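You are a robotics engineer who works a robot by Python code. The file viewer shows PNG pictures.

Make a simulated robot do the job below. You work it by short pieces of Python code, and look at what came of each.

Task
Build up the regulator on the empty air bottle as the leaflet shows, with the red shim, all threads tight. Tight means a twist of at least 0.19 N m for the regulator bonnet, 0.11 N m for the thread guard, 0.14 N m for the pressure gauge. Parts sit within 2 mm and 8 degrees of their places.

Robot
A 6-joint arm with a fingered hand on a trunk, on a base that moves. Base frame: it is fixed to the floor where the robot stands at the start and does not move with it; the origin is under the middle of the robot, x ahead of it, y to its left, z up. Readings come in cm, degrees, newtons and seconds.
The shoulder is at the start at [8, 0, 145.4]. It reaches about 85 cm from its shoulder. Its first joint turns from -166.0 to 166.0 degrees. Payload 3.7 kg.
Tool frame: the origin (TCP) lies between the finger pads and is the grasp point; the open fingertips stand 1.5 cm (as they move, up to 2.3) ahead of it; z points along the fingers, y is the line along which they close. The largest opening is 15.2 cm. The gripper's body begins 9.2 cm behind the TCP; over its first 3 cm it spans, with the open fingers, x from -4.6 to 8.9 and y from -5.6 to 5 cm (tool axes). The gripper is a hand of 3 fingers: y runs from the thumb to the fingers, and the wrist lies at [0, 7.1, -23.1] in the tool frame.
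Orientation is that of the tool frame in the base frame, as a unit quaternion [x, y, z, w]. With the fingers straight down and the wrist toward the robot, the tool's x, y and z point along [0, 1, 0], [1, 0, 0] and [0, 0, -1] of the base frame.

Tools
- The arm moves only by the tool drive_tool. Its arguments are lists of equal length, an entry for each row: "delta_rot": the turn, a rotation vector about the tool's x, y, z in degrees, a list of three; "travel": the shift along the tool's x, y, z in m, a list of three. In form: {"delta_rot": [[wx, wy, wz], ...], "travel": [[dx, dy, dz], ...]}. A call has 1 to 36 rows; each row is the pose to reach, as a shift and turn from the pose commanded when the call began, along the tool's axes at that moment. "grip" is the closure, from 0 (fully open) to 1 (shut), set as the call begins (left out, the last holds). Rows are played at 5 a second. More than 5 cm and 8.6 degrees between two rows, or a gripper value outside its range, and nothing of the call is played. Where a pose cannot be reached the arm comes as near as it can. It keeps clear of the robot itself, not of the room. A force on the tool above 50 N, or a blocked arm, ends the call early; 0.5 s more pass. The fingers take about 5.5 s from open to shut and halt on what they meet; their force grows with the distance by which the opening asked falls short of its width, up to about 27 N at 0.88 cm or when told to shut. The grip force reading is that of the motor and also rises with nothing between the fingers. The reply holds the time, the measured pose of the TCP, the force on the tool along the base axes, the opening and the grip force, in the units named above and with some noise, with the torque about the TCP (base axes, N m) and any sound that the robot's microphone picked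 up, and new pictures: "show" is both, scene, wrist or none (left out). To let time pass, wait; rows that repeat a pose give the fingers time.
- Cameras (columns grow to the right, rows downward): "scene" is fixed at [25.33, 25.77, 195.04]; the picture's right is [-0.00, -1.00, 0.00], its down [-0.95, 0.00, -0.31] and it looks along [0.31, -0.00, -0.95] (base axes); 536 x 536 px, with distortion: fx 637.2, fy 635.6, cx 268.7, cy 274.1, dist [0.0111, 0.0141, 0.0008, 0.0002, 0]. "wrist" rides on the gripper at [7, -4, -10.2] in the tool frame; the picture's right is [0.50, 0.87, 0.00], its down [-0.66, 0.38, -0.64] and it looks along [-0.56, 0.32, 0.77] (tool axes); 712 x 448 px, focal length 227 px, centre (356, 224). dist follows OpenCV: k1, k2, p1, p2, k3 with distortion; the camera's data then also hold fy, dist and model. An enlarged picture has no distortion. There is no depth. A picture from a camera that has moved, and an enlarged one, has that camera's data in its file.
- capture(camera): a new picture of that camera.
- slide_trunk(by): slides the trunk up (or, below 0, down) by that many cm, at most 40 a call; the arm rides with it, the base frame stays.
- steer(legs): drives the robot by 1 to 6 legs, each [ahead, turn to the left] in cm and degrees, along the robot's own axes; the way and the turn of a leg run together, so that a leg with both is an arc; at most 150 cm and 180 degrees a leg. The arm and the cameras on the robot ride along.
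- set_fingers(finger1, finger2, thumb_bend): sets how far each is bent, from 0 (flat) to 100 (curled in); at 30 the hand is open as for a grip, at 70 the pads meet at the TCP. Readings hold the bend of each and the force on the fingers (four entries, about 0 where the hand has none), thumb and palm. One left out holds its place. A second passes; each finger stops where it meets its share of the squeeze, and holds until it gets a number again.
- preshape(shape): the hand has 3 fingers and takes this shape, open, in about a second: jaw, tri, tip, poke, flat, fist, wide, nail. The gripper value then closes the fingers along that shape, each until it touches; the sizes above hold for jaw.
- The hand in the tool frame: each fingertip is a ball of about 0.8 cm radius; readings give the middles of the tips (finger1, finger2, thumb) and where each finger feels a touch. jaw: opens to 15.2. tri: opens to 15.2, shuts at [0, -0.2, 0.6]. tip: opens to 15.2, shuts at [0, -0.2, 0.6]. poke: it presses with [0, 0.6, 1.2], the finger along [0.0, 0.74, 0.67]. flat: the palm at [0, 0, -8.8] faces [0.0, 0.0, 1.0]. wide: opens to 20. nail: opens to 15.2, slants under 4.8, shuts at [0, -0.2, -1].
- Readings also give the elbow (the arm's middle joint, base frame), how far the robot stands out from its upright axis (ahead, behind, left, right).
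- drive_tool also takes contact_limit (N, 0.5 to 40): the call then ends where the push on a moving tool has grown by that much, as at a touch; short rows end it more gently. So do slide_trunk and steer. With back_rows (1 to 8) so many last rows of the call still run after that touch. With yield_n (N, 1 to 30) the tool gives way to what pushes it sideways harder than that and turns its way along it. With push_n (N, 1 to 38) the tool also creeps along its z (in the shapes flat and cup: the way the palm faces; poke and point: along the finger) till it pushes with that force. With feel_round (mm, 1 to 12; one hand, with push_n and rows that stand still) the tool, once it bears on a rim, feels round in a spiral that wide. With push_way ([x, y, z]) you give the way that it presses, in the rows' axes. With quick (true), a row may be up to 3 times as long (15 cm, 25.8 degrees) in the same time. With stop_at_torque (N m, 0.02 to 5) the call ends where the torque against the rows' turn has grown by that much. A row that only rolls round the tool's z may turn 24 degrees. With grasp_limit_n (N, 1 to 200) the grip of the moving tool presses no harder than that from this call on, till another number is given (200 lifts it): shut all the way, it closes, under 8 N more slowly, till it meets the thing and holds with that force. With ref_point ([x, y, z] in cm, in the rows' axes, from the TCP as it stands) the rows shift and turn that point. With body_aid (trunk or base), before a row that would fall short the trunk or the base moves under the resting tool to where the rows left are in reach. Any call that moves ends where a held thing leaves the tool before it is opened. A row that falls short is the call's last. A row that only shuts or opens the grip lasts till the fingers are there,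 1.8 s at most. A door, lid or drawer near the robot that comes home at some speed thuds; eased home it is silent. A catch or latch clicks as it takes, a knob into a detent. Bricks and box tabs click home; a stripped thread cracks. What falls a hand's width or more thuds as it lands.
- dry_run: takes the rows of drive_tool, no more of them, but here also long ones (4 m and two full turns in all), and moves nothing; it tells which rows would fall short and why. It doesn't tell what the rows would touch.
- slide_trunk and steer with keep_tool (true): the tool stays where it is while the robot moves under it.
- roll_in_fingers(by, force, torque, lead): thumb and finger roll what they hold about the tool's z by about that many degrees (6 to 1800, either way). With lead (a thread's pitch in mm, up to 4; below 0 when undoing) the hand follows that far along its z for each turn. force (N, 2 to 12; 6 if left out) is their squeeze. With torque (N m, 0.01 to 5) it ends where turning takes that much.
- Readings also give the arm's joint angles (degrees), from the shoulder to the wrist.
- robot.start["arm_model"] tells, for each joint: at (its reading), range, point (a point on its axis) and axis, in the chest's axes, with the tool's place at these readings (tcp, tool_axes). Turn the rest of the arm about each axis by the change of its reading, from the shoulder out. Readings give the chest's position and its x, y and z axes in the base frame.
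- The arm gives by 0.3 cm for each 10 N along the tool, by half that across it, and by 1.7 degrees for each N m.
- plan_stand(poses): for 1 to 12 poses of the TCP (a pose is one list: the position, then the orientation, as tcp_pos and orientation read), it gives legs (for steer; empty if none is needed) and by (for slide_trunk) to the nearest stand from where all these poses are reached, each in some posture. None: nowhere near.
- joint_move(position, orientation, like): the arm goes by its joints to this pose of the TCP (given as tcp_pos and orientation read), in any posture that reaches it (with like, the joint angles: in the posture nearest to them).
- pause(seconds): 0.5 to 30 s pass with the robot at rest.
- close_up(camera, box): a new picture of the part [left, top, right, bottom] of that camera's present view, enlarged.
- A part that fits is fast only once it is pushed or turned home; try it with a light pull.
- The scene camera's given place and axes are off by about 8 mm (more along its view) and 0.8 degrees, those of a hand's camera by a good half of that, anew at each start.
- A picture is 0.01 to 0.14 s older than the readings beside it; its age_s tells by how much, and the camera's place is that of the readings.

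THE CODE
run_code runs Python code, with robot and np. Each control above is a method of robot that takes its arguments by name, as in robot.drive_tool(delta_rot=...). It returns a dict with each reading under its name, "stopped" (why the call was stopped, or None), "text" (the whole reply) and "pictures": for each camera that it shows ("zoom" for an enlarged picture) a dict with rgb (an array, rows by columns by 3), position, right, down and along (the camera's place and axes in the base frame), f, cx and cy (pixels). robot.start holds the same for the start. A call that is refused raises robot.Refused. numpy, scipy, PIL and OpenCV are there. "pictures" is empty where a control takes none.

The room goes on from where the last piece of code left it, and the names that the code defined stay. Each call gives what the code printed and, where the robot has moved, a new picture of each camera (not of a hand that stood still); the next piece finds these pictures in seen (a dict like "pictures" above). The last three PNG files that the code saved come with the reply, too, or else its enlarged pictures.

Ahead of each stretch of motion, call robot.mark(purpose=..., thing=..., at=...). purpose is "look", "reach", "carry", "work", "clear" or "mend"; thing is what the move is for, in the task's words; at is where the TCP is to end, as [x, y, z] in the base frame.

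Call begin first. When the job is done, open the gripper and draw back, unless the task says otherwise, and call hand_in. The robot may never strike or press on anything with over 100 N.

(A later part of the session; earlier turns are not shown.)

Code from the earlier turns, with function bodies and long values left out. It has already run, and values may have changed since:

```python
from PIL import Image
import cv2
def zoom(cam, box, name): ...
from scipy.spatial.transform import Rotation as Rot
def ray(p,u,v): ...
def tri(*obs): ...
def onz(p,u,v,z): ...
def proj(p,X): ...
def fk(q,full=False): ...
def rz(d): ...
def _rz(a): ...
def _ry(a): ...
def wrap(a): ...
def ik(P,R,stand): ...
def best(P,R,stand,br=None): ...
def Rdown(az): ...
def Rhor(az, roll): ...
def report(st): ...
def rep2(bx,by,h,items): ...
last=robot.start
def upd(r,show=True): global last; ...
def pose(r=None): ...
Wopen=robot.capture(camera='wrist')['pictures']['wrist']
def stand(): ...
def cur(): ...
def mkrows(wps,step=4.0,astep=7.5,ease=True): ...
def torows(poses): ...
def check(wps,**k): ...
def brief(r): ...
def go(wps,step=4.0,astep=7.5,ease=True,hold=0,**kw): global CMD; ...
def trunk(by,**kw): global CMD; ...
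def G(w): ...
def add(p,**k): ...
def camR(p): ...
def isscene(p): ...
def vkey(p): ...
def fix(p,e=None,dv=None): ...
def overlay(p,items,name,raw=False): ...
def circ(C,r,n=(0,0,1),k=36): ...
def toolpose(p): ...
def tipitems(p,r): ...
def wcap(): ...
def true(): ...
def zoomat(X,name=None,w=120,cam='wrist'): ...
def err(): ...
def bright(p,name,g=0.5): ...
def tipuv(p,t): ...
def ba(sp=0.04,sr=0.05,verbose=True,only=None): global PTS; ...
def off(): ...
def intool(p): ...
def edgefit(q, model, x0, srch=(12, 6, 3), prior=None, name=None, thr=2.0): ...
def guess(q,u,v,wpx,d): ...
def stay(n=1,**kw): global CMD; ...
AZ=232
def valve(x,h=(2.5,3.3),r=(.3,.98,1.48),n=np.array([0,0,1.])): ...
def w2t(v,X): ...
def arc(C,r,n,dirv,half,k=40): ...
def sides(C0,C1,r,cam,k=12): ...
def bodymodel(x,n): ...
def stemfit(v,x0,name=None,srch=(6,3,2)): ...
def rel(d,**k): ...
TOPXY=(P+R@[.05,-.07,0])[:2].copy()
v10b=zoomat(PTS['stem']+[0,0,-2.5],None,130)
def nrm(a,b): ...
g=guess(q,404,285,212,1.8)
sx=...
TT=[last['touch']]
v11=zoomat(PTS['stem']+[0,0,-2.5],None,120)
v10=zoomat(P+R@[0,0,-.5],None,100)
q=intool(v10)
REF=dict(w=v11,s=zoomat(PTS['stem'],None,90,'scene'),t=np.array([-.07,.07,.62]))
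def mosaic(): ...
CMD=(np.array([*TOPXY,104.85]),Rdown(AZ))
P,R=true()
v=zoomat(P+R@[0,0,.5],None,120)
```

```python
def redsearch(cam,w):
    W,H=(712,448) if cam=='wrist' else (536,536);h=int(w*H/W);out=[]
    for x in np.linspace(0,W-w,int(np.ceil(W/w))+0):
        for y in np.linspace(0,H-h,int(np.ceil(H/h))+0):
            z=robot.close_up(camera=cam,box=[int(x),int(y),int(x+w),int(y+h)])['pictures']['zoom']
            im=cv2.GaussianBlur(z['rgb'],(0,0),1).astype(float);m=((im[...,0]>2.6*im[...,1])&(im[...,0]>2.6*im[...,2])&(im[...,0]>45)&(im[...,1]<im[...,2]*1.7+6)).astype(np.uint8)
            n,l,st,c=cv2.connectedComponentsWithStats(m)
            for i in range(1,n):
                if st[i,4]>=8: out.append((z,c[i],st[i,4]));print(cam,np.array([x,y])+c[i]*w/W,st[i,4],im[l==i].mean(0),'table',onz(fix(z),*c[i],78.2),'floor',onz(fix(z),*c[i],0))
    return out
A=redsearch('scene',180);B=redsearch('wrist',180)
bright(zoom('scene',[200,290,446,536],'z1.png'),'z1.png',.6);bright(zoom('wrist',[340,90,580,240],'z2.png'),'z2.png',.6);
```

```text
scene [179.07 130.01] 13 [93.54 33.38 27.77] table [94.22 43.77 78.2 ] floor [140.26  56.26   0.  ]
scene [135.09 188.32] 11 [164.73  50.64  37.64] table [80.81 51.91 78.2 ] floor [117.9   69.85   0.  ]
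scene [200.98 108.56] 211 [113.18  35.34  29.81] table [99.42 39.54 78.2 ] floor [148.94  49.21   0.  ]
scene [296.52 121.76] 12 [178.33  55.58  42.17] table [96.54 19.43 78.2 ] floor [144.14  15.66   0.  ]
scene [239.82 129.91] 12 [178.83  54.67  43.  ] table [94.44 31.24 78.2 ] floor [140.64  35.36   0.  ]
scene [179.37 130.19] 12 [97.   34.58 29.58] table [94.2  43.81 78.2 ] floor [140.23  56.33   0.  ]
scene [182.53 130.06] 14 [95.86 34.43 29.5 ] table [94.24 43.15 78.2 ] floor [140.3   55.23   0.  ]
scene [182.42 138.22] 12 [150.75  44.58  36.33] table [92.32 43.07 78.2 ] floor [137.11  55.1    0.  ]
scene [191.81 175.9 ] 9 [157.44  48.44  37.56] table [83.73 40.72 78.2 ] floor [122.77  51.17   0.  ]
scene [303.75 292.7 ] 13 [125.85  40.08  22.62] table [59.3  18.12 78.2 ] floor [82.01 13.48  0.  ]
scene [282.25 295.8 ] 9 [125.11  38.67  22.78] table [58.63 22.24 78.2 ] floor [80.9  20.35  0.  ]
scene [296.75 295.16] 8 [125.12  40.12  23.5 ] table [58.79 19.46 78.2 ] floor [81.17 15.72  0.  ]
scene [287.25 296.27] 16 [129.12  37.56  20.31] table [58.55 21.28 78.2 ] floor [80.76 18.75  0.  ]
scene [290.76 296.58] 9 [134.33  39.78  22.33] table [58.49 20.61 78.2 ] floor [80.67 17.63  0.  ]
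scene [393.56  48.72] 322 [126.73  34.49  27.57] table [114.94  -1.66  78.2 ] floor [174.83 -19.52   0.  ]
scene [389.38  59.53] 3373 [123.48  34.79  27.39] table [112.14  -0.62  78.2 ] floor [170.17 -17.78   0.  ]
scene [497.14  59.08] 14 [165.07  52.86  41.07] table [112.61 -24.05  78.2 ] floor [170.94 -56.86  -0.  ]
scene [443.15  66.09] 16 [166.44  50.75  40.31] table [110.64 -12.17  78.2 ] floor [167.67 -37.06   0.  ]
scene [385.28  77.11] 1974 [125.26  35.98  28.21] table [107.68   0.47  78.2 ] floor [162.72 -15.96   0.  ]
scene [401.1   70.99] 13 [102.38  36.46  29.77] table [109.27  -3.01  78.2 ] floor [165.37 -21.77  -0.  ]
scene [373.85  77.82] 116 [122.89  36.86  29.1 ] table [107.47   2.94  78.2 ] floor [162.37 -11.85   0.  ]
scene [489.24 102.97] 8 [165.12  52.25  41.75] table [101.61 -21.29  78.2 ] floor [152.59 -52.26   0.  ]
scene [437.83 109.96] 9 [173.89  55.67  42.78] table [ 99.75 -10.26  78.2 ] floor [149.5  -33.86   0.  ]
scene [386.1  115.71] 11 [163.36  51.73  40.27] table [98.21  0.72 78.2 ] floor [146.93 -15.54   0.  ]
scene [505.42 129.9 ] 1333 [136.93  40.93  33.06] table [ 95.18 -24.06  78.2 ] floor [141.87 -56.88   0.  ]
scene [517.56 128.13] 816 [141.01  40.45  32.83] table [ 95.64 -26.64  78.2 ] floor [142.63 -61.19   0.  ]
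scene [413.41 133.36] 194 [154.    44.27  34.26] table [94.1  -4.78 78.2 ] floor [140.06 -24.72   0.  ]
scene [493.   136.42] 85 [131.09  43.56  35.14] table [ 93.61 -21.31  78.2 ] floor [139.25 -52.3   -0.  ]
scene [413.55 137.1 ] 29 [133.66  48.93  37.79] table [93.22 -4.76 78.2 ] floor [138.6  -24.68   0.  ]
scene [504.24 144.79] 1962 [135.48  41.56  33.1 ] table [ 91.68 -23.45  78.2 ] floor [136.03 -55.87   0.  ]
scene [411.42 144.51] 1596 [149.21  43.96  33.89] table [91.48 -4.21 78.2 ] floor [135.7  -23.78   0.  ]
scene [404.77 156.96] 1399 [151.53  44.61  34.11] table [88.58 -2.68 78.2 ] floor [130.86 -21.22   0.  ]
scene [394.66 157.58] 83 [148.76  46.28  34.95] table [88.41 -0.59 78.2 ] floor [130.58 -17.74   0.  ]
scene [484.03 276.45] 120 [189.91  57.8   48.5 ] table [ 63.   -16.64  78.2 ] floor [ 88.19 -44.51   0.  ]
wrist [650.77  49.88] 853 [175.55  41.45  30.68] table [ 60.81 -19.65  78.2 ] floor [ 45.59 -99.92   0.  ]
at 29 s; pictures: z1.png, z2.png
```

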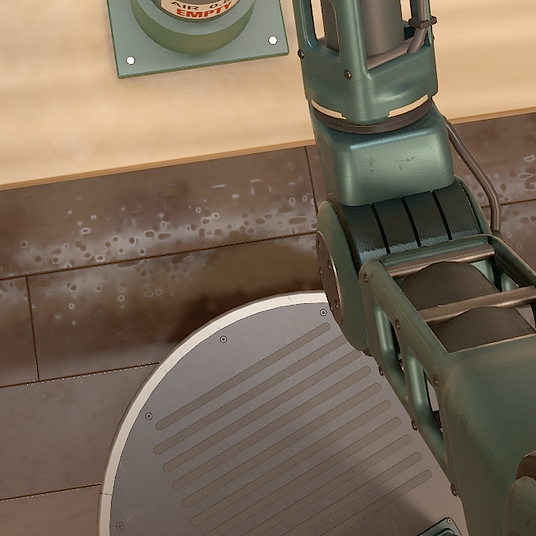

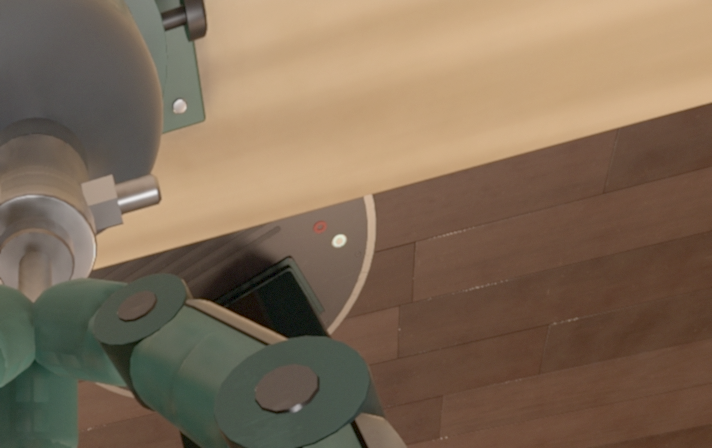

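```python
vb=zoom('wrist',[400,135,500,198],'z1.png');bright(vb,'z1.png',.6)
bright(REF['m'][1],'z2.png',.6)
im=np.hstack([cv2.resize(p['rgb'][50:220,155:330],None,fx=3,fy=3,interpolation=cv2.INTER_CUBIC) for p in (robot.start['pictures']['wrist'],Wopen)])
Image.fromarray((255*(im/255.)**.6).astype(np.uint8)).save('z2.png')
sb=zoom('scene',[340,400,476,536],'z3.png');bright(sb,'z3.png',.6)
print(tri((fix(Wopen),214,182.5),(fix(wcap()),454.3,171)))
```

```text
(array([ 15.48, -17.3 ,  25.21]), [0.02, 0.02])
at 29 s; pictures: z1.png, z2.png, z3.png
```

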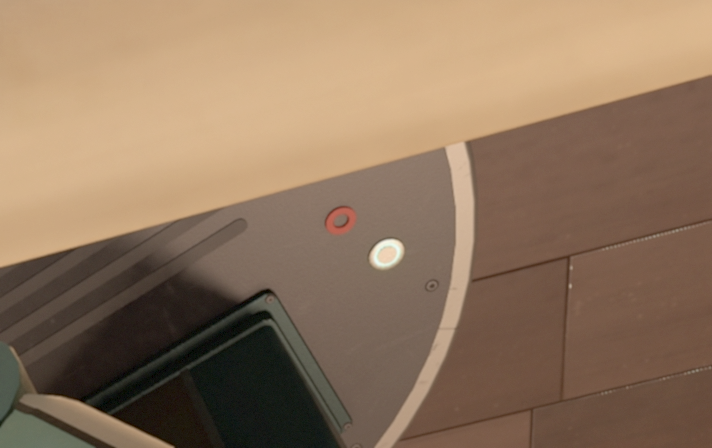

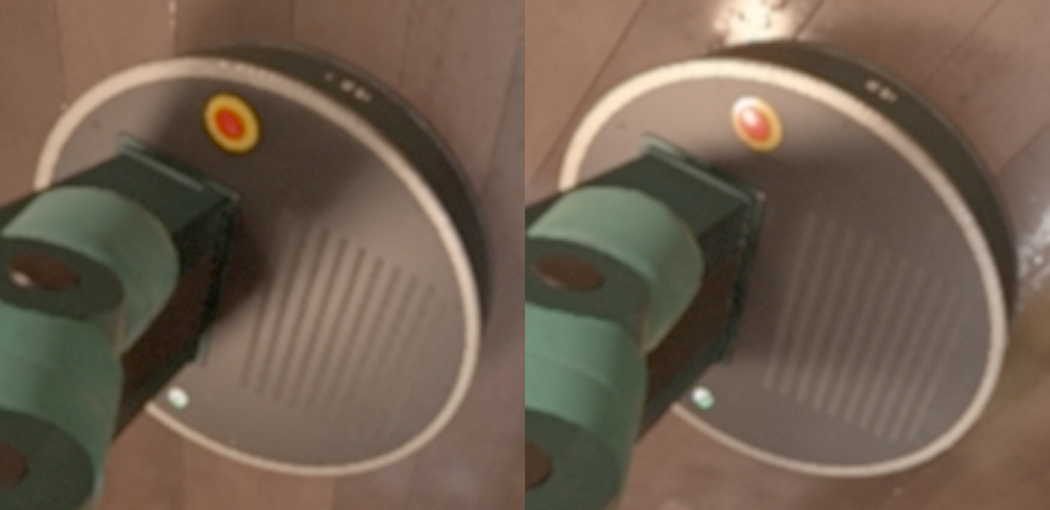

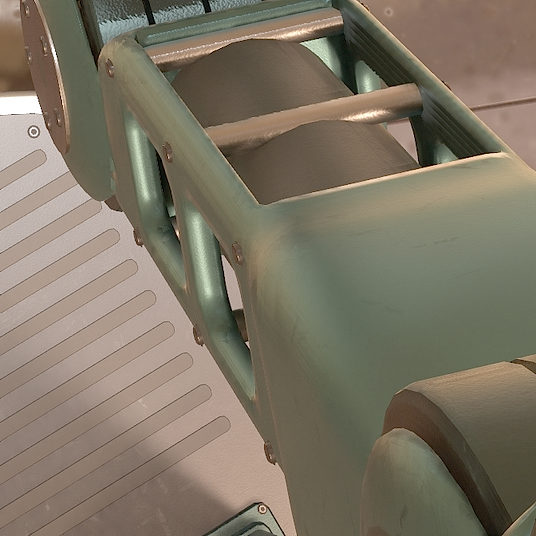

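```python
q=fix(vb);st=stand();print(st)
Rb=rz(st[2]);B0=np.array([st[0],st[1],0])
torob=lambda X:Rb.T@(X-B0)
SH=onz(q,341,220,25.1);print('shim',SH,torob(SH))
for n,uv in dict(colFR=(273,290),colBR=(355,424),colIn=(270,318),colF=(80,402),lamp=(387,254),rim=(473,230),rim2=(455,330),rim3=(466,142)).items(): print(n,torob(onz(q,*uv,25)))
for cz in (85,95,100):
    print(cz,[(a,int(best(SH+[0,0,1],Rdown(a+30),(*st[:3],cz),(1,1))[0])) for a in range(-180,180,20)])
for a in (-90,-60,-40):
  for dz in (8,4,2,1):
    print(a,dz,robot.dry_run(**torows([(SH+[0,0,dz],Rdown(a+30))]))['text'].split('fingertips')[0])
    print('   ',robot.plan_stand(poses=[[*map(float,SH+[0,0,dz]),*map(float,Rot.from_matrix(Rdown(a+30)).as_quat())]])['text'])
```

```text
(12.98, 3.43, np.float64(30.123645040926665), 147.38)
shim [ 18.32 -14.22  25.1 ] [ -4.24 -17.95  25.1 ]
colFR [ -6.17 -12.61  25.  ]
colBR [-18.94 -12.63  25.  ]
colIn [ -7.91 -11.6   25.  ]
colF [-5.94  1.05 25.  ]
lamp [ -8.25 -19.27  25.  ]
rim [ -9.98 -24.08  25.  ]
rim2 [-16.11 -20.6   25.  ]
rim3 [ -4.17 -25.84  25.  ]
85 [(-180, -6), (-160, -13), (-140, -18), (-120, -19), (-100, -16), (-80, -11), (-60, -3), (-40, 7), (-20, 19), (0, 33), (20, 33), (40, 21), (60, 0), (80, 28), (100, 23), (120, 20), (140, 13), (160, 2)]
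95 [(-180, 13), (-160, 7), (-140, 4), (-120, 4), (-100, 5), (-80, 9), (-60, 16), (-40, 24), (-20, 36), (0, 49), (20, 48), (40, 32), (60, 3), (80, 28), (100, 23), (120, 20), (140, 21), (160, 21)]
100 [(-180, 26), (-160, 22), (-140, 20), (-120, 19), (-100, 20), (-80, 23), (-60, 28), (-40, 35), (-20, 45), (0, 57), (20, 53), (40, 44), (60, 9), (80, 28), (100, 23), (120, 20), (140, 21), (160, 23)]
-90 8 would fall short: row 1 (row 1: the arm is stretched; short by 43.5 cm and 33.0 degrees; the last pose is in reach with the trunk moved by -45.0 cm; with body_aid the robot looks for a place from which the rows are in reach)

    legs: [[0.0, 45.0], [-10.61, 0.0], [0.0, -45.0]]
by: -50.0
-90 4 would fall short: row 1 (row 1: the arm is stretched; short by 47.7 cm and 34.0 degrees; the last pose is in reach with the trunk moved by -50.0 cm; with body_aid the robot looks for a place from which the rows are in reach)

    legs: [[0.0, 45.0], [-10.61, 0.0], [0.0, -45.0]]
by: -50.0
-90 2 would fall short: row 1 (row 1: the arm is stretched; short by 49.9 cm and 35.0 degrees; the last pose is in reach with the trunk moved by -50.0 cm; with body_aid the robot looks for a place from which the rows are in reach)

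    legs: [[0.0, 63.4], [-16.77, 0.0], [0.0, -63.4]]
by: -50.0
-90 1 would fall short: row 1 (row 1: the arm is stretched; short by 50.9 cm and 36.0 degrees; no clear posture reaches the last pose from here; with body_aid the robot looks for a place from which the rows are in reach)

    legs: [[0.0, 21.8], [-40.39, 0.0], [0.0, -21.8]]
by: -60.0
-60 8 would fall short: row 1 (row 1: the arm is stretched; short by 44.3 cm and 47.0 degrees; the last pose is in reach with the trunk moved by -45.0 cm; with body_aid the robot looks for a place from which the rows are in reach)

    legs: []
by: -50.0
-60 4 would fall short: row 1 (row 1: the arm is stretched; short by 48.5 cm and 50.0 degrees; the last pose is in reach with the trunk moved by -50.0 cm; with body_aid the robot looks for a place from which the rows are in reach)

    legs: [[0.0, 45.0], [-10.61, 0.0], [0.0, -45.0]]
by: -50.0
-60 2 would fall short: row 1 (row 1: the arm is stretched; short by 50.7 cm and 51.0 degrees; the last pose is in reach with the trunk moved by -50.0 cm; with body_aid the robot looks for a place from which the rows are in reach)

    legs: []
by: -60.0
-60 1 would fall short: row 1 (row 1: the arm is stretched; short by 51.7 cm and 52.0 degrees; no clear posture reaches the last pose from here; with body_aid the robot looks for a place from which the rows are in reach)

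    legs: None
by: None
-40 8 would fall short: row 1 (row 1: the arm is stretched; short by 44.7 cm and 58.0 degrees; the last pose is in reach with the trunk moved by -45.0 cm; with body_aid the robot looks for a place from which the rows are in reach)

    legs: []
by: -50.0
-40 4 would fall short: row 1 (row 1: the arm is stretched; short by 49.0 cm and 61.0 degrees; the last pose is in reach with the trunk moved by -45.0 cm; with body_aid the robot looks for a place from which the rows are in reach)

    legs: []
by: -60.0
-40 2 would fall short: row 1 (row 1: the arm is stretched; short by 51.1 cm and 62.0 degrees; the last pose is in reach with the trunk moved by -50.0 cm; with body_aid the robot looks for a place from which the rows are in reach)

    legs: []
by: -60.0
-40 1 would fall short: row 1 (row 1: the arm is stretched; short by 52.3 cm and 63.0 degrees; no clear posture reaches the last pose from here; with body_aid the robot looks for a place from which the rows are in reach)

    legs: [[0.0, 26.6], [16.77, 0.0], [0.0, -26.6]]
by: -70.0
at 29 s; pictures: scene, wrist
```

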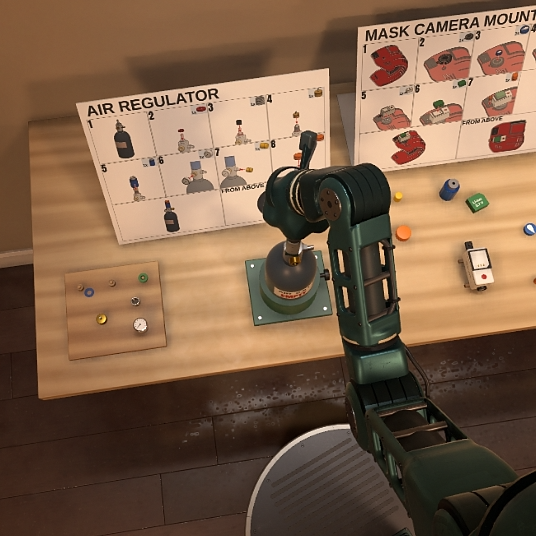

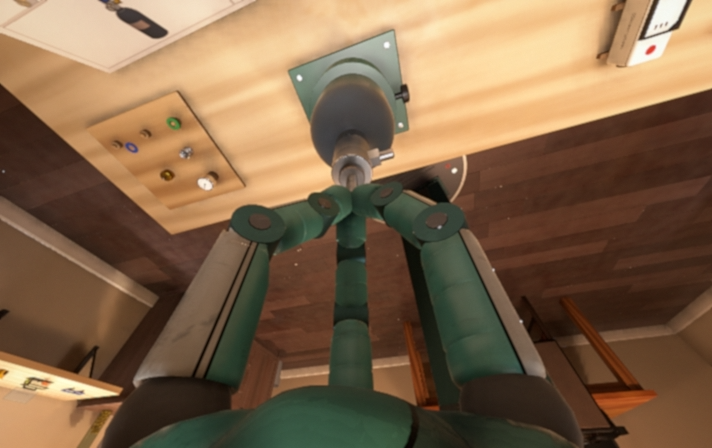

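```python
def reach(P,R):
    t=robot.dry_run(**torows([(np.array(P,float),R)]))['text'].split('fingertips')[0]
    return ('every row' in t) or ('in reach with the trunk' in t) or ('another posture' in t and 'no clear' not in t),t
def zmin(P,R,lo=25,hi=28.2):
    if not reach([P[0],P[1],hi],R)[0]: return None
    for i in range(6):
        m=(lo+hi)/2
        if reach([P[0],P[1],m],R)[0]: hi=m
        else: lo=m
    return hi
for a in (-150,-120,-90,-60): print(a,zmin(SH,Rdown(a+30)),best(SH+[0,0,1],Rdown(a+30),(*st[:3],100),(1,1))[:2])
```

```text
-150 None (np.float64(21.011123853252826), array([130.55,   8.65,   0.  ,  47.1 ,  12.45, -93.99,  16.11]))
-120 27.0 (np.float64(19.84218390458571), array([123.27,   9.85,   0.  ,  45.36,  -2.04, -95.16,  -2.6 ]))
-90 27.0 (np.float64(21.978611605222), array([116.1 ,   7.76,   0.  ,  48.36, -16.39, -93.02, -21.36]))
-60 27.0 (np.float64(28.380091299430504), array([109.91,   3.13,   0.  ,  54.55, -29.46, -86.62, -40.28]))
at 29 s; pictures: scene, wrist
```

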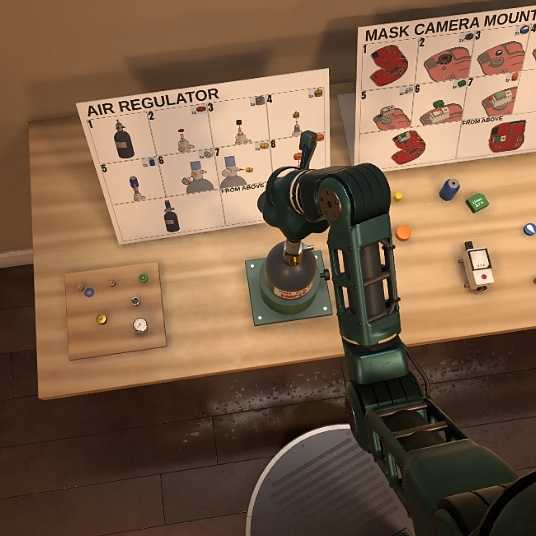

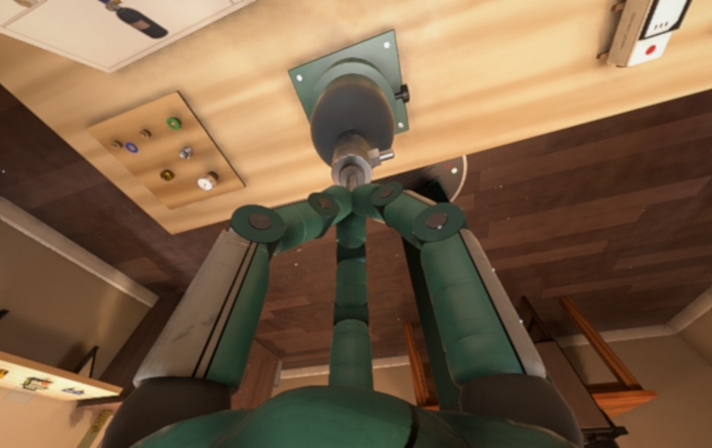

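```python
robot.mark(purpose='mend',thing='red shim',at=[18.3,-14.2,26])
wA=[((58,19,109),Rdown(228)),((46,2,105),Rdown(212)),((33,-19,91),Rdown(205))]
wB=[((25,-22,80),Rdown(228)),((20,-19,75),Rdown(262)),((18.8,-14.8,75),Rdown(285))]
check(wA+wB)
if min(best(p,R,stand(),(1,1))[0] for p,R in mkrows(wA+wB))>3 and 'every row' in robot.dry_run(**torows(mkrows(wA+wB)))['text']:
    go(wA)
    upd(robot.preshape(shape='nail'),False);brief(last)
```

```text
27 rows; margins [17, 13, 12, 11, 11, 10, 9, 11, 10, 10, 9, 9, 9, 9, 9, 8, 9, 13, 13, 14, 15, 18, 19, 17, 16, 15, 15]
every row is in reach
fingertips at the last pose, as now bent (base frame): [[19.6, -15.0, 74.1], [18.3, -15.4, 74.1], [18.6, -14.1, 74.1]]
t 32.9 P [ 32.85 -18.99  90.84] z [0.002, 0.003, -1.0] az 205.2 F [0.0, 0.1, 0.2] T [-0.02, 0.04, 0.04] w 0.01 gf 3.0 ff [0.0, 0.0, 0.0, 0.1, 0.1, 0.1] tips [[0.62, 0.41, 0.6], [-0.71, 0.39, 0.81], [0.06, -0.78, 0.64]] q [107.7, 0.6, 0.0, 98.1, 40.8, -105.0, 86.0] chest 147.38 stopped None
  > joints allow a turn about the tool's z of: [80.0, -10.0]
t 34.1 P [ 32.86 -18.99  90.86] z [0.002, 0.003, -1.0] az 205.2 F [0.7, 0.1, 0.6] T [0.01, 0.01, 0.01] w 14.31 gf 0.0 ff [0.0, 0.0, 0.0, 0.0, 0.0, 0.1] tips [[6.86, 3.96, 0.78], [-7.12, 4.13, 0.85], [0.05, -8.34, 0.7]] q [107.7, 0.6, 0.0, 98.2, 40.7, -104.9, 86.0] chest 147.38 stopped None
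at 34 s; pictures: scene, wrist
```

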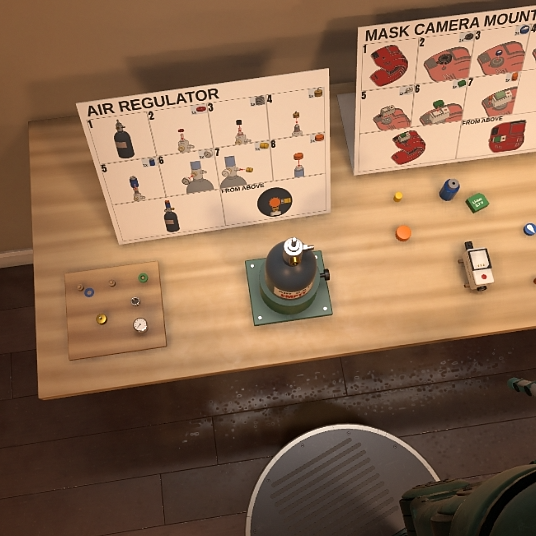

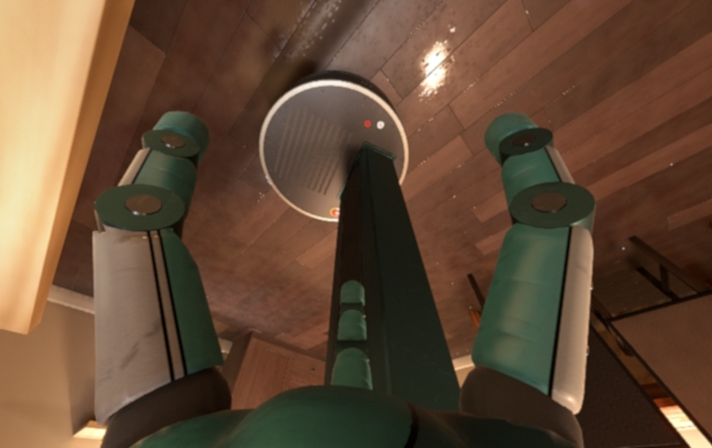

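```python
d1=zoomat(SH,'z1.png',120)
check(wB,step=1.8,astep=3.6)
go(wB,step=1.8,astep=3.6,grip=G(2.9));err()
d2=zoomat(SH,'z2.png',120)
P,R=true();v=zoomat(P+R@[0,0,0],None,180);overlay(bright(v,'z3.png',.6),tipitems(v,last),'z3.png')
print(zmin(SH,Rdown(285),24.5,27.7))
```

```text
26 rows; margins [9, 9, 8, 8, 9, 9, 10, 12, 13, 13, 13, 13, 14, 15, 16, 17, 18, 20, 19, 18, 17, 16, 16, 15, 15, 15]
every row is in reach
fingertips at the last pose, as now bent (base frame): [[27.0, -16.9, 74.2], [12.9, -20.7, 74.1], [16.6, -6.6, 74.2]]
t 40.4 P [ 18.69 -14.77  74.86] z [0.003, 0.004, -1.0] az 285.1 F [1.1, 0.9, -0.2] T [0.0, -0.02, 0.03] w 2.96 gf 0.1 ff [0.1, 0.1, 0.0, 0.1, 0.0, 0.0] tips [[2.01, 1.15, -0.99], [-2.03, 1.07, -0.96], [0.03, -2.3, -0.88]] q [119.0, 8.3, 0.0, 51.0, -8.8, -98.6, -12.2] chest 147.38 stopped None
  > joints allow a turn about the tool's z of: [40.0, -20.0]
true [ 18.72 -14.83  74.89] z [0.0024, 0.0048, -1.0] ('minus cmd', array([-0.08, -0.03, -0.11]), array([ 0.27, -0.14,  0.02]))
25.200000000000003
at 41 s; pictures: scene, wrist, z1.png, z2.png, z3.png
```

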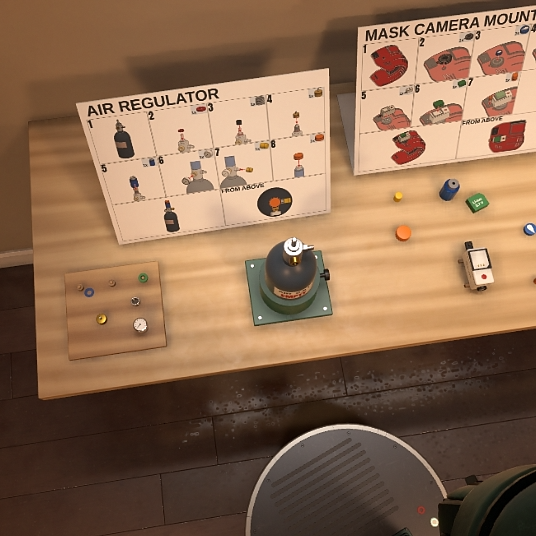

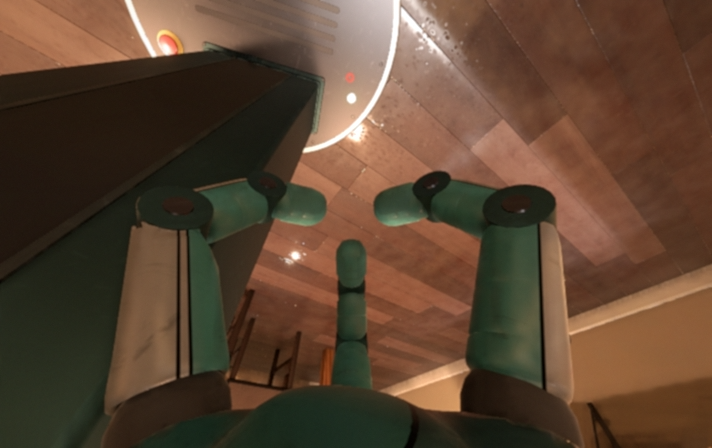

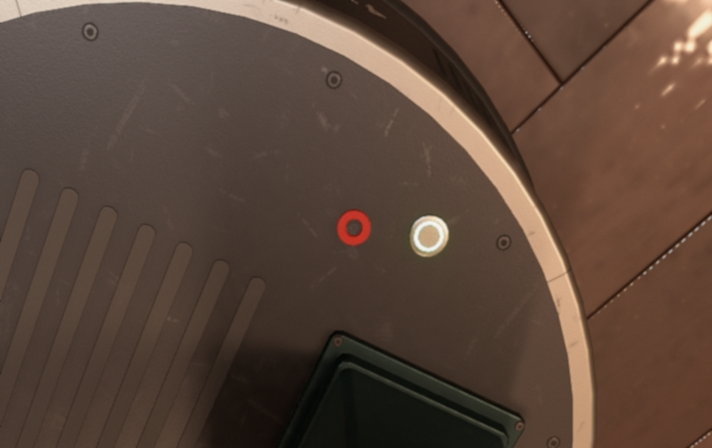

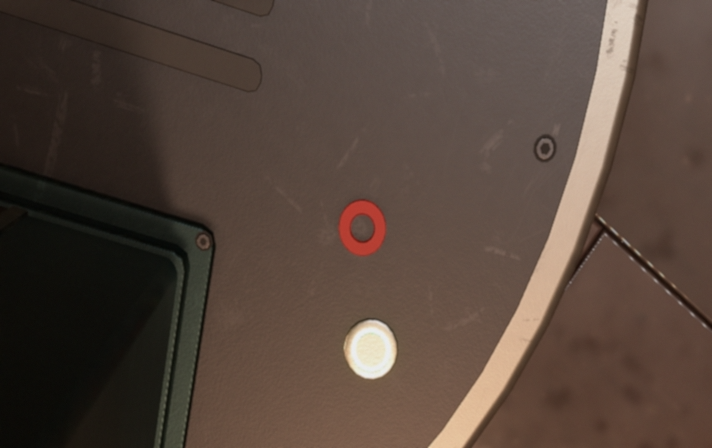

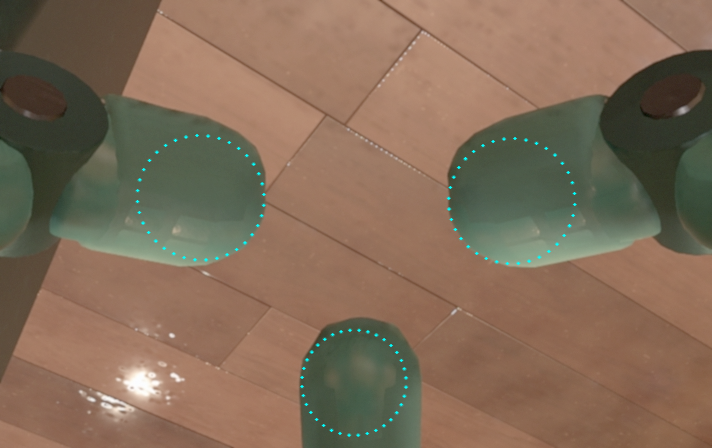

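```python
SH=tri((fix(d1),353.5,228),(fix(d2),362,227.5),(fix(vb),341,220));print(SH);SH=SH[0]
trunk(-40);err()
d3=zoomat(SH,None,120);q=fix(d3);x=edgefit(q,lambda x:[circ(x,.9,k=60),circ(x,.44,k=40)],SH,srch=(20,12,6,3,2),name='z1.png');print(x)
```

```text
(array([ 18.43, -14.16,  25.32]), [0.08, 0.09, 0.02])
t 45.6 P [ 18.86 -14.82  34.92] z [0.001, 0.004, -1.0] az 285.1 F [0.3, -0.2, 1.0] T [-0.03, 0.0, 0.05] w 2.96 gf 0.0 ff [0.1, 0.1, 0.1, 0.1, 0.0, 0.0] tips [[2.01, 1.15, -0.99], [-2.03, 1.07, -0.96], [0.03, -2.3, -0.88]] q [118.8, 8.2, 0.0, 51.6, -8.7, -99.1, -12.0] chest 107.42 stopped None
true [ 18.87 -14.66  35.06] z [0.0028, 0.0045, -1.0] ('minus cmd', array([0.07, 0.14, 0.06]), array([ 0.26, -0.16,  0.06]))
(array([ 18.51, -14.06,  25.17]), 0.2623242049596294, 100)
at 46 s; pictures: scene, wrist, z1.png
```

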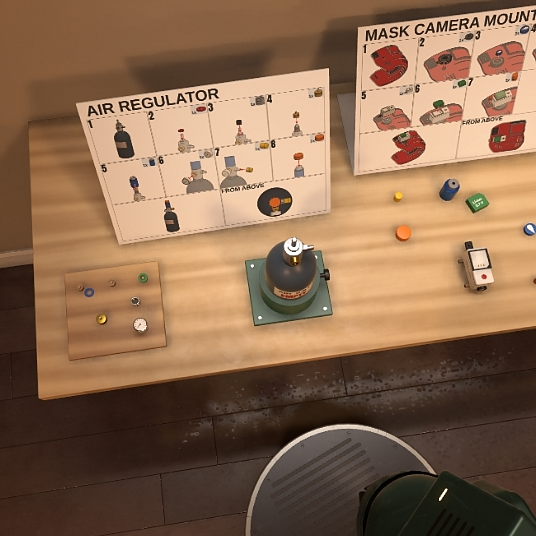

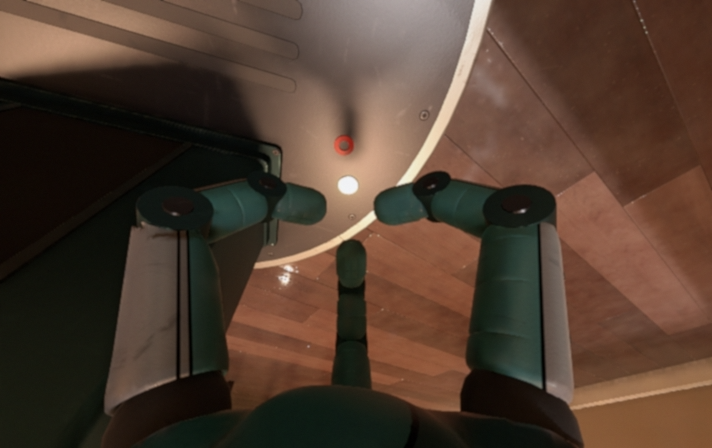

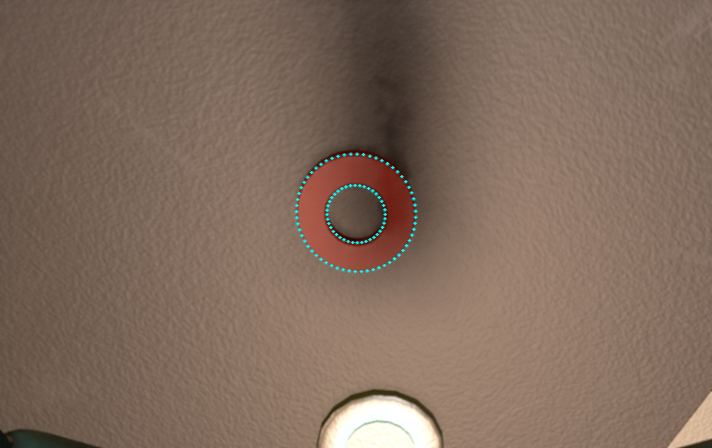

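```python
trunk(-7.5)
wps=[((18.46,-14.17,26.3),Rdown(270))];check(wps);go(wps,astep=5);err()
def shimfit(x0,name='z1.png',srch=(20,12,6,3,2),tilt=False,w=120):
    P,R=true();v=zoomat(P+R@np.array(x0[:3]),None,w)
    if tilt: return edgefit(intool(v),lambda x:[circ(x[:3],.9,nrm(*x[3:]),60),circ(x[:3],.44,nrm(*x[3:]),40)],x0,srch=srch,name=name)
    return edgefit(intool(v),lambda x:[circ(x,.9,k=60),circ(x,.44,k=40)],x0,srch=srch,name=name)
print(shimfit([0,0,1.1]))
for d in (.8,1,1.1,1.2,1.3,1.5): print(d,robot.dry_run(delta_rot=[[0,0,0]],travel=[[0,0,d/100]])['text'].split('fingertips')[0])
```

```text
t 47.2 P [ 18.91 -14.8   27.36] z [0.001, 0.004, -1.0] az 285.1 F [-0.1, -1.0, 0.2] T [0.03, -0.04, -0.03] w 2.96 gf 0.0 ff [0.0, 0.0, 0.1, 0.0, 0.0, 0.0] tips [[2.01, 1.15, -0.99], [-2.03, 1.07, -0.96], [0.03, -2.3, -0.88]] q [118.8, 8.3, 0.0, 51.3, -8.7, -98.9, -12.0] chest 99.91 stopped None
2 rows; margins [17, 18]
every row is in reach
fingertips at the last pose, as now bent (base frame): [[20.5, -15.2, 27.1], [16.5, -15.2, 27.1], [18.5, -11.8, 27.0]]
t 48.8 P [ 18.52 -14.17  26.13] z [0.002, 0.002, -1.0] az 270.0 F [-0.3, -0.2, 0.5] T [-0.03, 0.0, 0.02] w 2.96 gf 0.0 ff [0.1, 0.0, 0.1, 0.0, 0.0, 0.1] tips [[2.01, 1.15, -0.99], [-2.03, 1.07, -0.96], [0.03, -2.3, -0.88]] q [123.2, 9.8, 0.0, 45.4, -1.8, -95.4, -2.6] chest 99.91 stopped None
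  > joints allow a turn about the tool's z of: [20.0, -30.0]
true [ 18.37 -14.02  26.11] z [0.0036, 0.0035, -1.0] ('minus cmd', array([-0.09,  0.15, -0.19]), array([ 0.2 , -0.21,  0.06]))
(array([-0.07,  0.15,  1.35]), 0.5556041877622899, 100)
0.8 every row is in reach

1 every row is in reach

1.1 every row is in reach

1.2 every row is in reach

1.3 every row is in reach

1.5 would fall short: row 1 (row 1: the arm would meet the robot's body; short by 0.4 cm and 0.0 degrees; no clear posture reaches the last pose from here; it does with the base -30.0 cm ahead and 0.0 to the left and the trunk moved by -15.0; with body_aid the robot looks for a place from which the rows are in reach)
at 49 s; pictures: scene, wrist, z1.png
```

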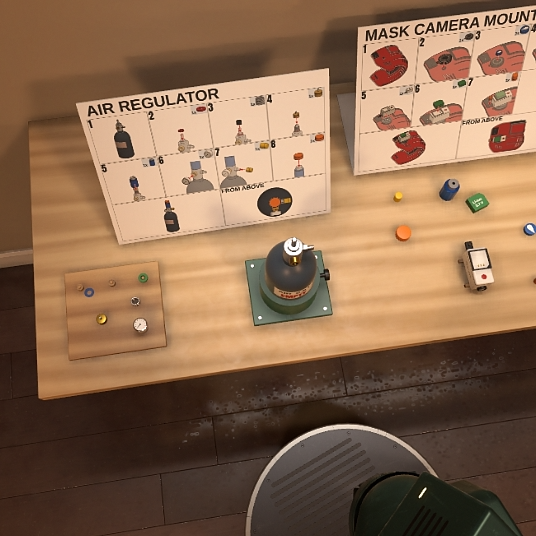

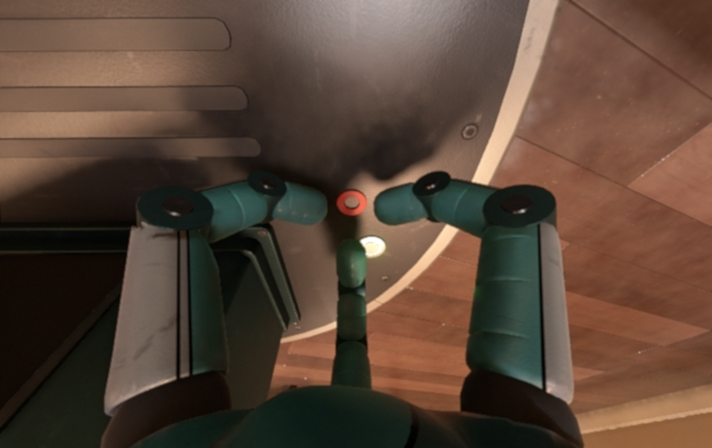

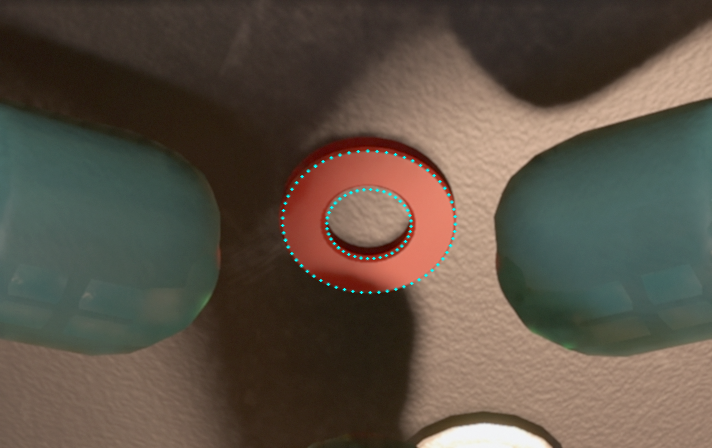

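```python
rel([.08,0.03,1.3],step=0.13,ease=False,contact_limit=1.5);err()
print(shimfit([0,0,-.2]))
```

```text
t 51.2 P [ 18.49 -14.18  24.91] z [0.002, 0.002, -1.0] az 270.0 F [0.6, -0.8, 0.1] T [-0.01, -0.02, 0.01] w 2.96 gf 0.2 ff [0.0, 0.0, 0.0, 0.0, 0.0, 0.0] tips [[2.01, 1.15, -0.99], [-2.03, 1.07, -0.96], [0.03, -2.3, -0.88]] q [123.1, 12.6, 0.0, 37.8, -1.8, -90.5, -2.4] chest 99.91 stopped None
  > joints allow a turn about the tool's z of: [20.0, -40.0]
true [ 18.5  -14.26  25.05] z [0.003, 0.0016, -1.0] ('minus cmd', array([-0.04, -0.06,  0.05]), array([ 0.09, -0.17,  0.02]))
(array([ 0.04,  0.  , -0.01]), 0.43216608724822597, 100)
at 52 s; pictures: scene, wrist, z1.png
```

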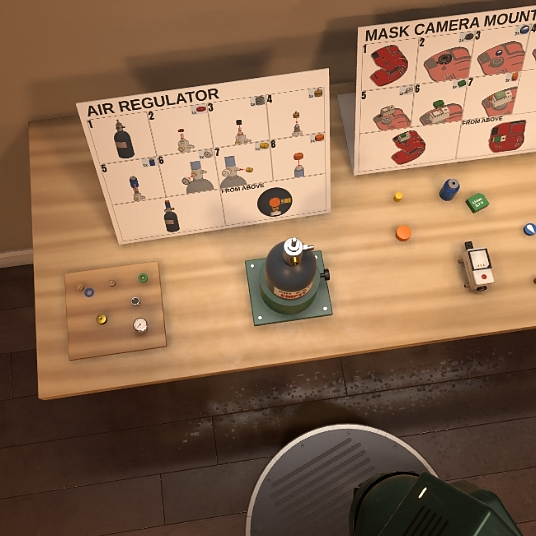

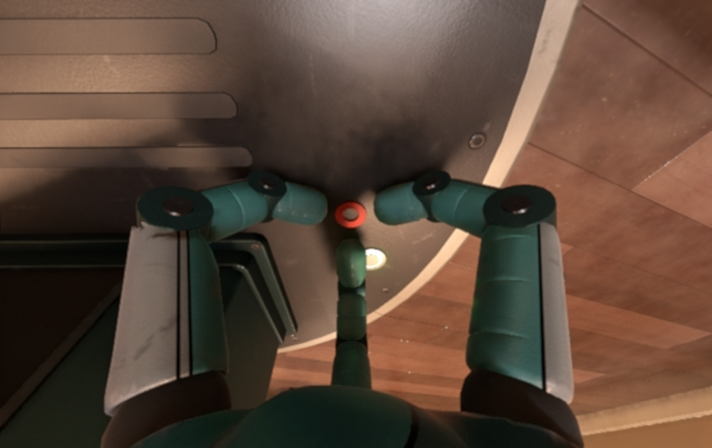

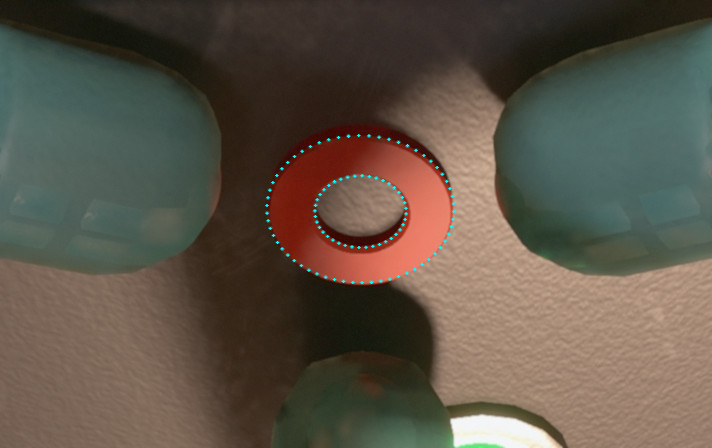

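```python
keep=CMD
stay(5,push_n=3);err()
print(shimfit([0,0,-.2]))
```

```text
t 52.2 P [ 18.49 -14.16  24.9 ] z [0.002, 0.002, -1.0] az 270.0 F [0.6, 0.6, 0.3] T [0.01, 0.01, -0.03] w 2.96 gf 0.0 ff [0.0, 0.0, 0.1, 0.0, 0.0, 0.1] tips [[2.01, 1.15, -0.99], [-2.03, 1.07, -0.96], [0.03, -2.3, -0.88]] q [123.1, 12.6, 0.0, 37.8, -1.8, -90.5, -2.4] chest 99.91 stopped None
  > out of reach, approached as far as the arm can: row 1 (row 1: the arm would meet the robot's body; short by 0.0 cm and 0.0 degrees)
  > joints allow a turn about the tool's z of: [20.0, -40.0]
true [ 18.5  -14.24  25.04] z [0.003, 0.0019, -1.0] 
(array([0.04, 0.02, 0.  ]), 0.33798173366532513, 100)
at 52 s; pictures: scene, wrist, z1.png
```

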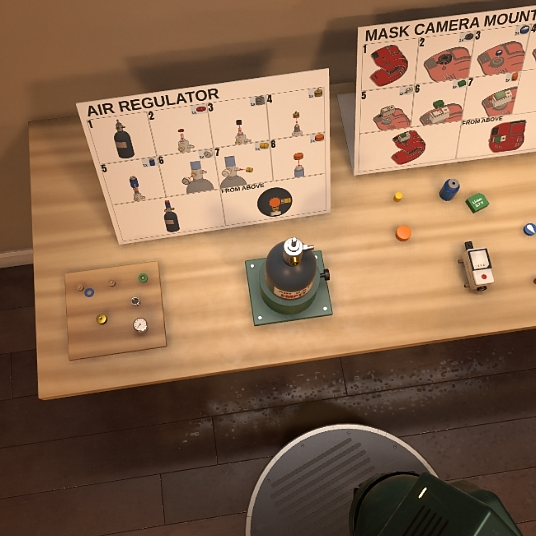

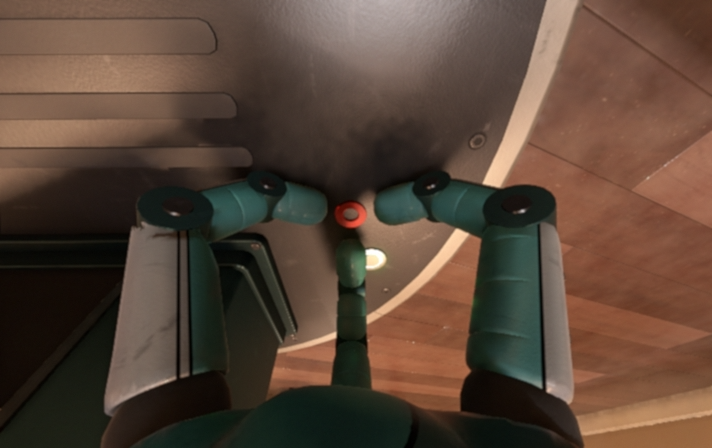

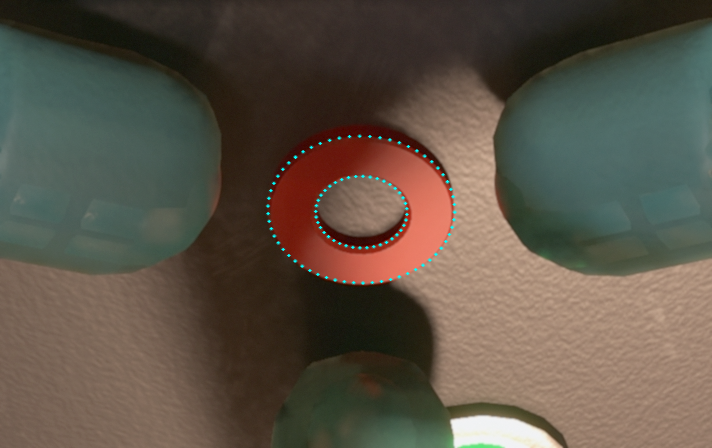

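```python
CMD=keep
stay(2,grip=1,grasp_limit_n=4);err()
print(shimfit([0.04,0,-.05,0,0],tilt=True,srch=(10,6,3,2)))
```

```text
t 54.1 P [ 18.49 -14.17  24.9 ] z [0.002, 0.002, -1.0] az 270.0 F [0.1, 0.4, -0.1] T [0.0, 0.01, -0.03] w 0.01 gf 3.1 ff [0.0, 0.0, 0.0, 0.0, 0.0, 0.1] tips [[0.69, 0.38, -0.89], [-0.68, 0.37, -0.97], [0.06, -0.79, -0.94]] q [123.1, 12.6, 0.0, 37.8, -1.8, -90.5, -2.4] chest 99.91 stopped None
  > mean force: [0.22, 0.07, -0.1]
  > joints allow a turn about the tool's z of: [20.0, -90.0]
true [ 18.5  -14.24  25.04] z [0.0031, 0.0018, -1.0] ('minus cmd', array([-0.04, -0.04,  0.04]), array([ 0.1 , -0.18,  0.01]))
(array([ 2.01, -1.16, -2.93, -0.29,  0.18]), 0.28223398529022853, 16)
at 54 s; pictures: scene, wrist, z1.png
```

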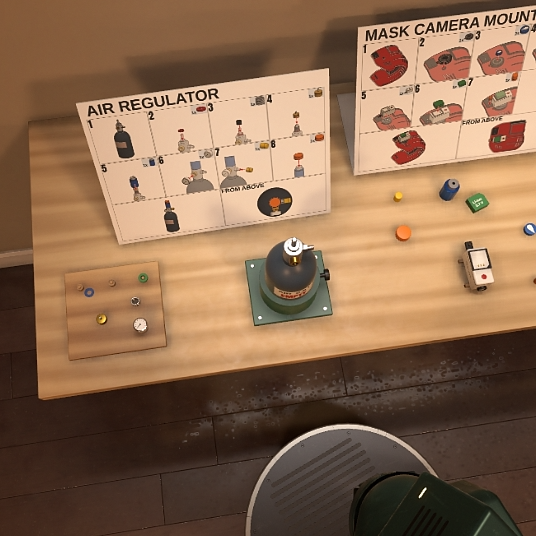

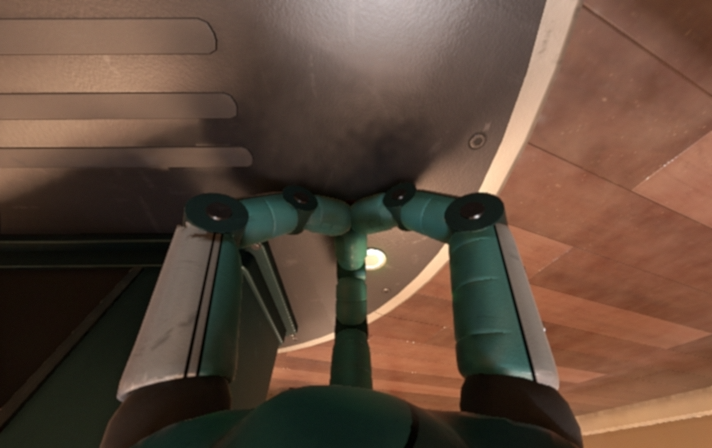

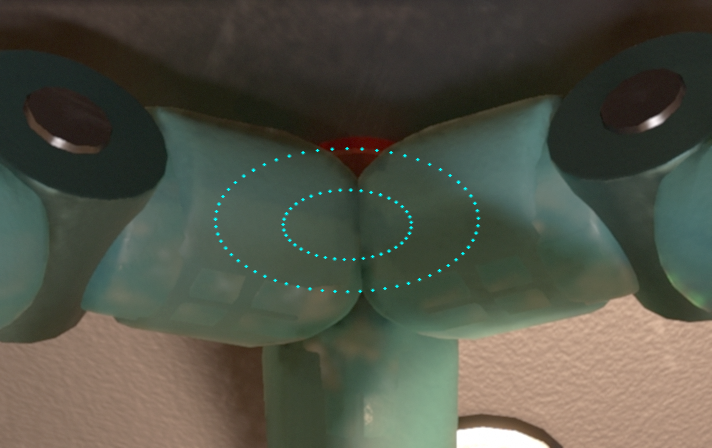

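```python
stay(1,grip=G(2.9))
try:
    trunk(-0.5,contact_limit=1.5)
except robot.Refused as e: print('refused',e)
err();print(shimfit([0.04,0,-.35],srch=(25,12,6,3,2)))
```

```text
t 55.4 P [ 18.49 -14.17  24.9 ] z [0.002, 0.002, -1.0] az 270.0 F [1.0, 0.4, 0.2] T [0.01, 0.02, 0.02] w 2.8 gf 0.0 ff [0.0, 0.0, 0.0, 0.0, 0.1, 0.0] tips [[1.94, 1.13, -1.02], [-1.89, 1.17, -0.88], [0.01, -2.33, -0.92]] q [123.1, 12.6, 0.0, 37.8, -1.8, -90.5, -2.4] chest 99.91 stopped None
  > mean force: [-0.15, 0.06, -0.26]
  > joints allow a turn about the tool's z of: [20.0, -40.0]
t 56.5 P [ 18.47 -14.21  24.83] z [0.002, 0.002, -1.0] az 270.0 F [0.0, 0.0, -0.1] T [0.07, 0.05, 0.01] w 2.8 gf 0.0 ff [0.0, 0.1, 0.0, 0.0, 0.1, 0.0] tips [[1.94, 1.13, -1.02], [-1.89, 1.17, -0.88], [0.01, -2.33, -0.92]] q [123.1, 13.1, 0.0, 36.4, -1.8, -89.6, -2.4] chest 99.91 stopped None
  > out of reach, approached as far as the arm can: row 1 (row 1: the arm would meet the robot's body; short by 0.3 cm and 0.0 degrees)
true [ 18.55 -14.22  24.8 ] z [0.003, 0.0037, -1.0] ('minus cmd', array([ 0.01, -0.02,  0.3 ]), array([ 0.21, -0.17,  0.14]))
(array([ 0.04,  0.02, -0.21]), 0.38133328818894385, 100)
at 57 s; pictures: scene, wrist, z1.png
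```

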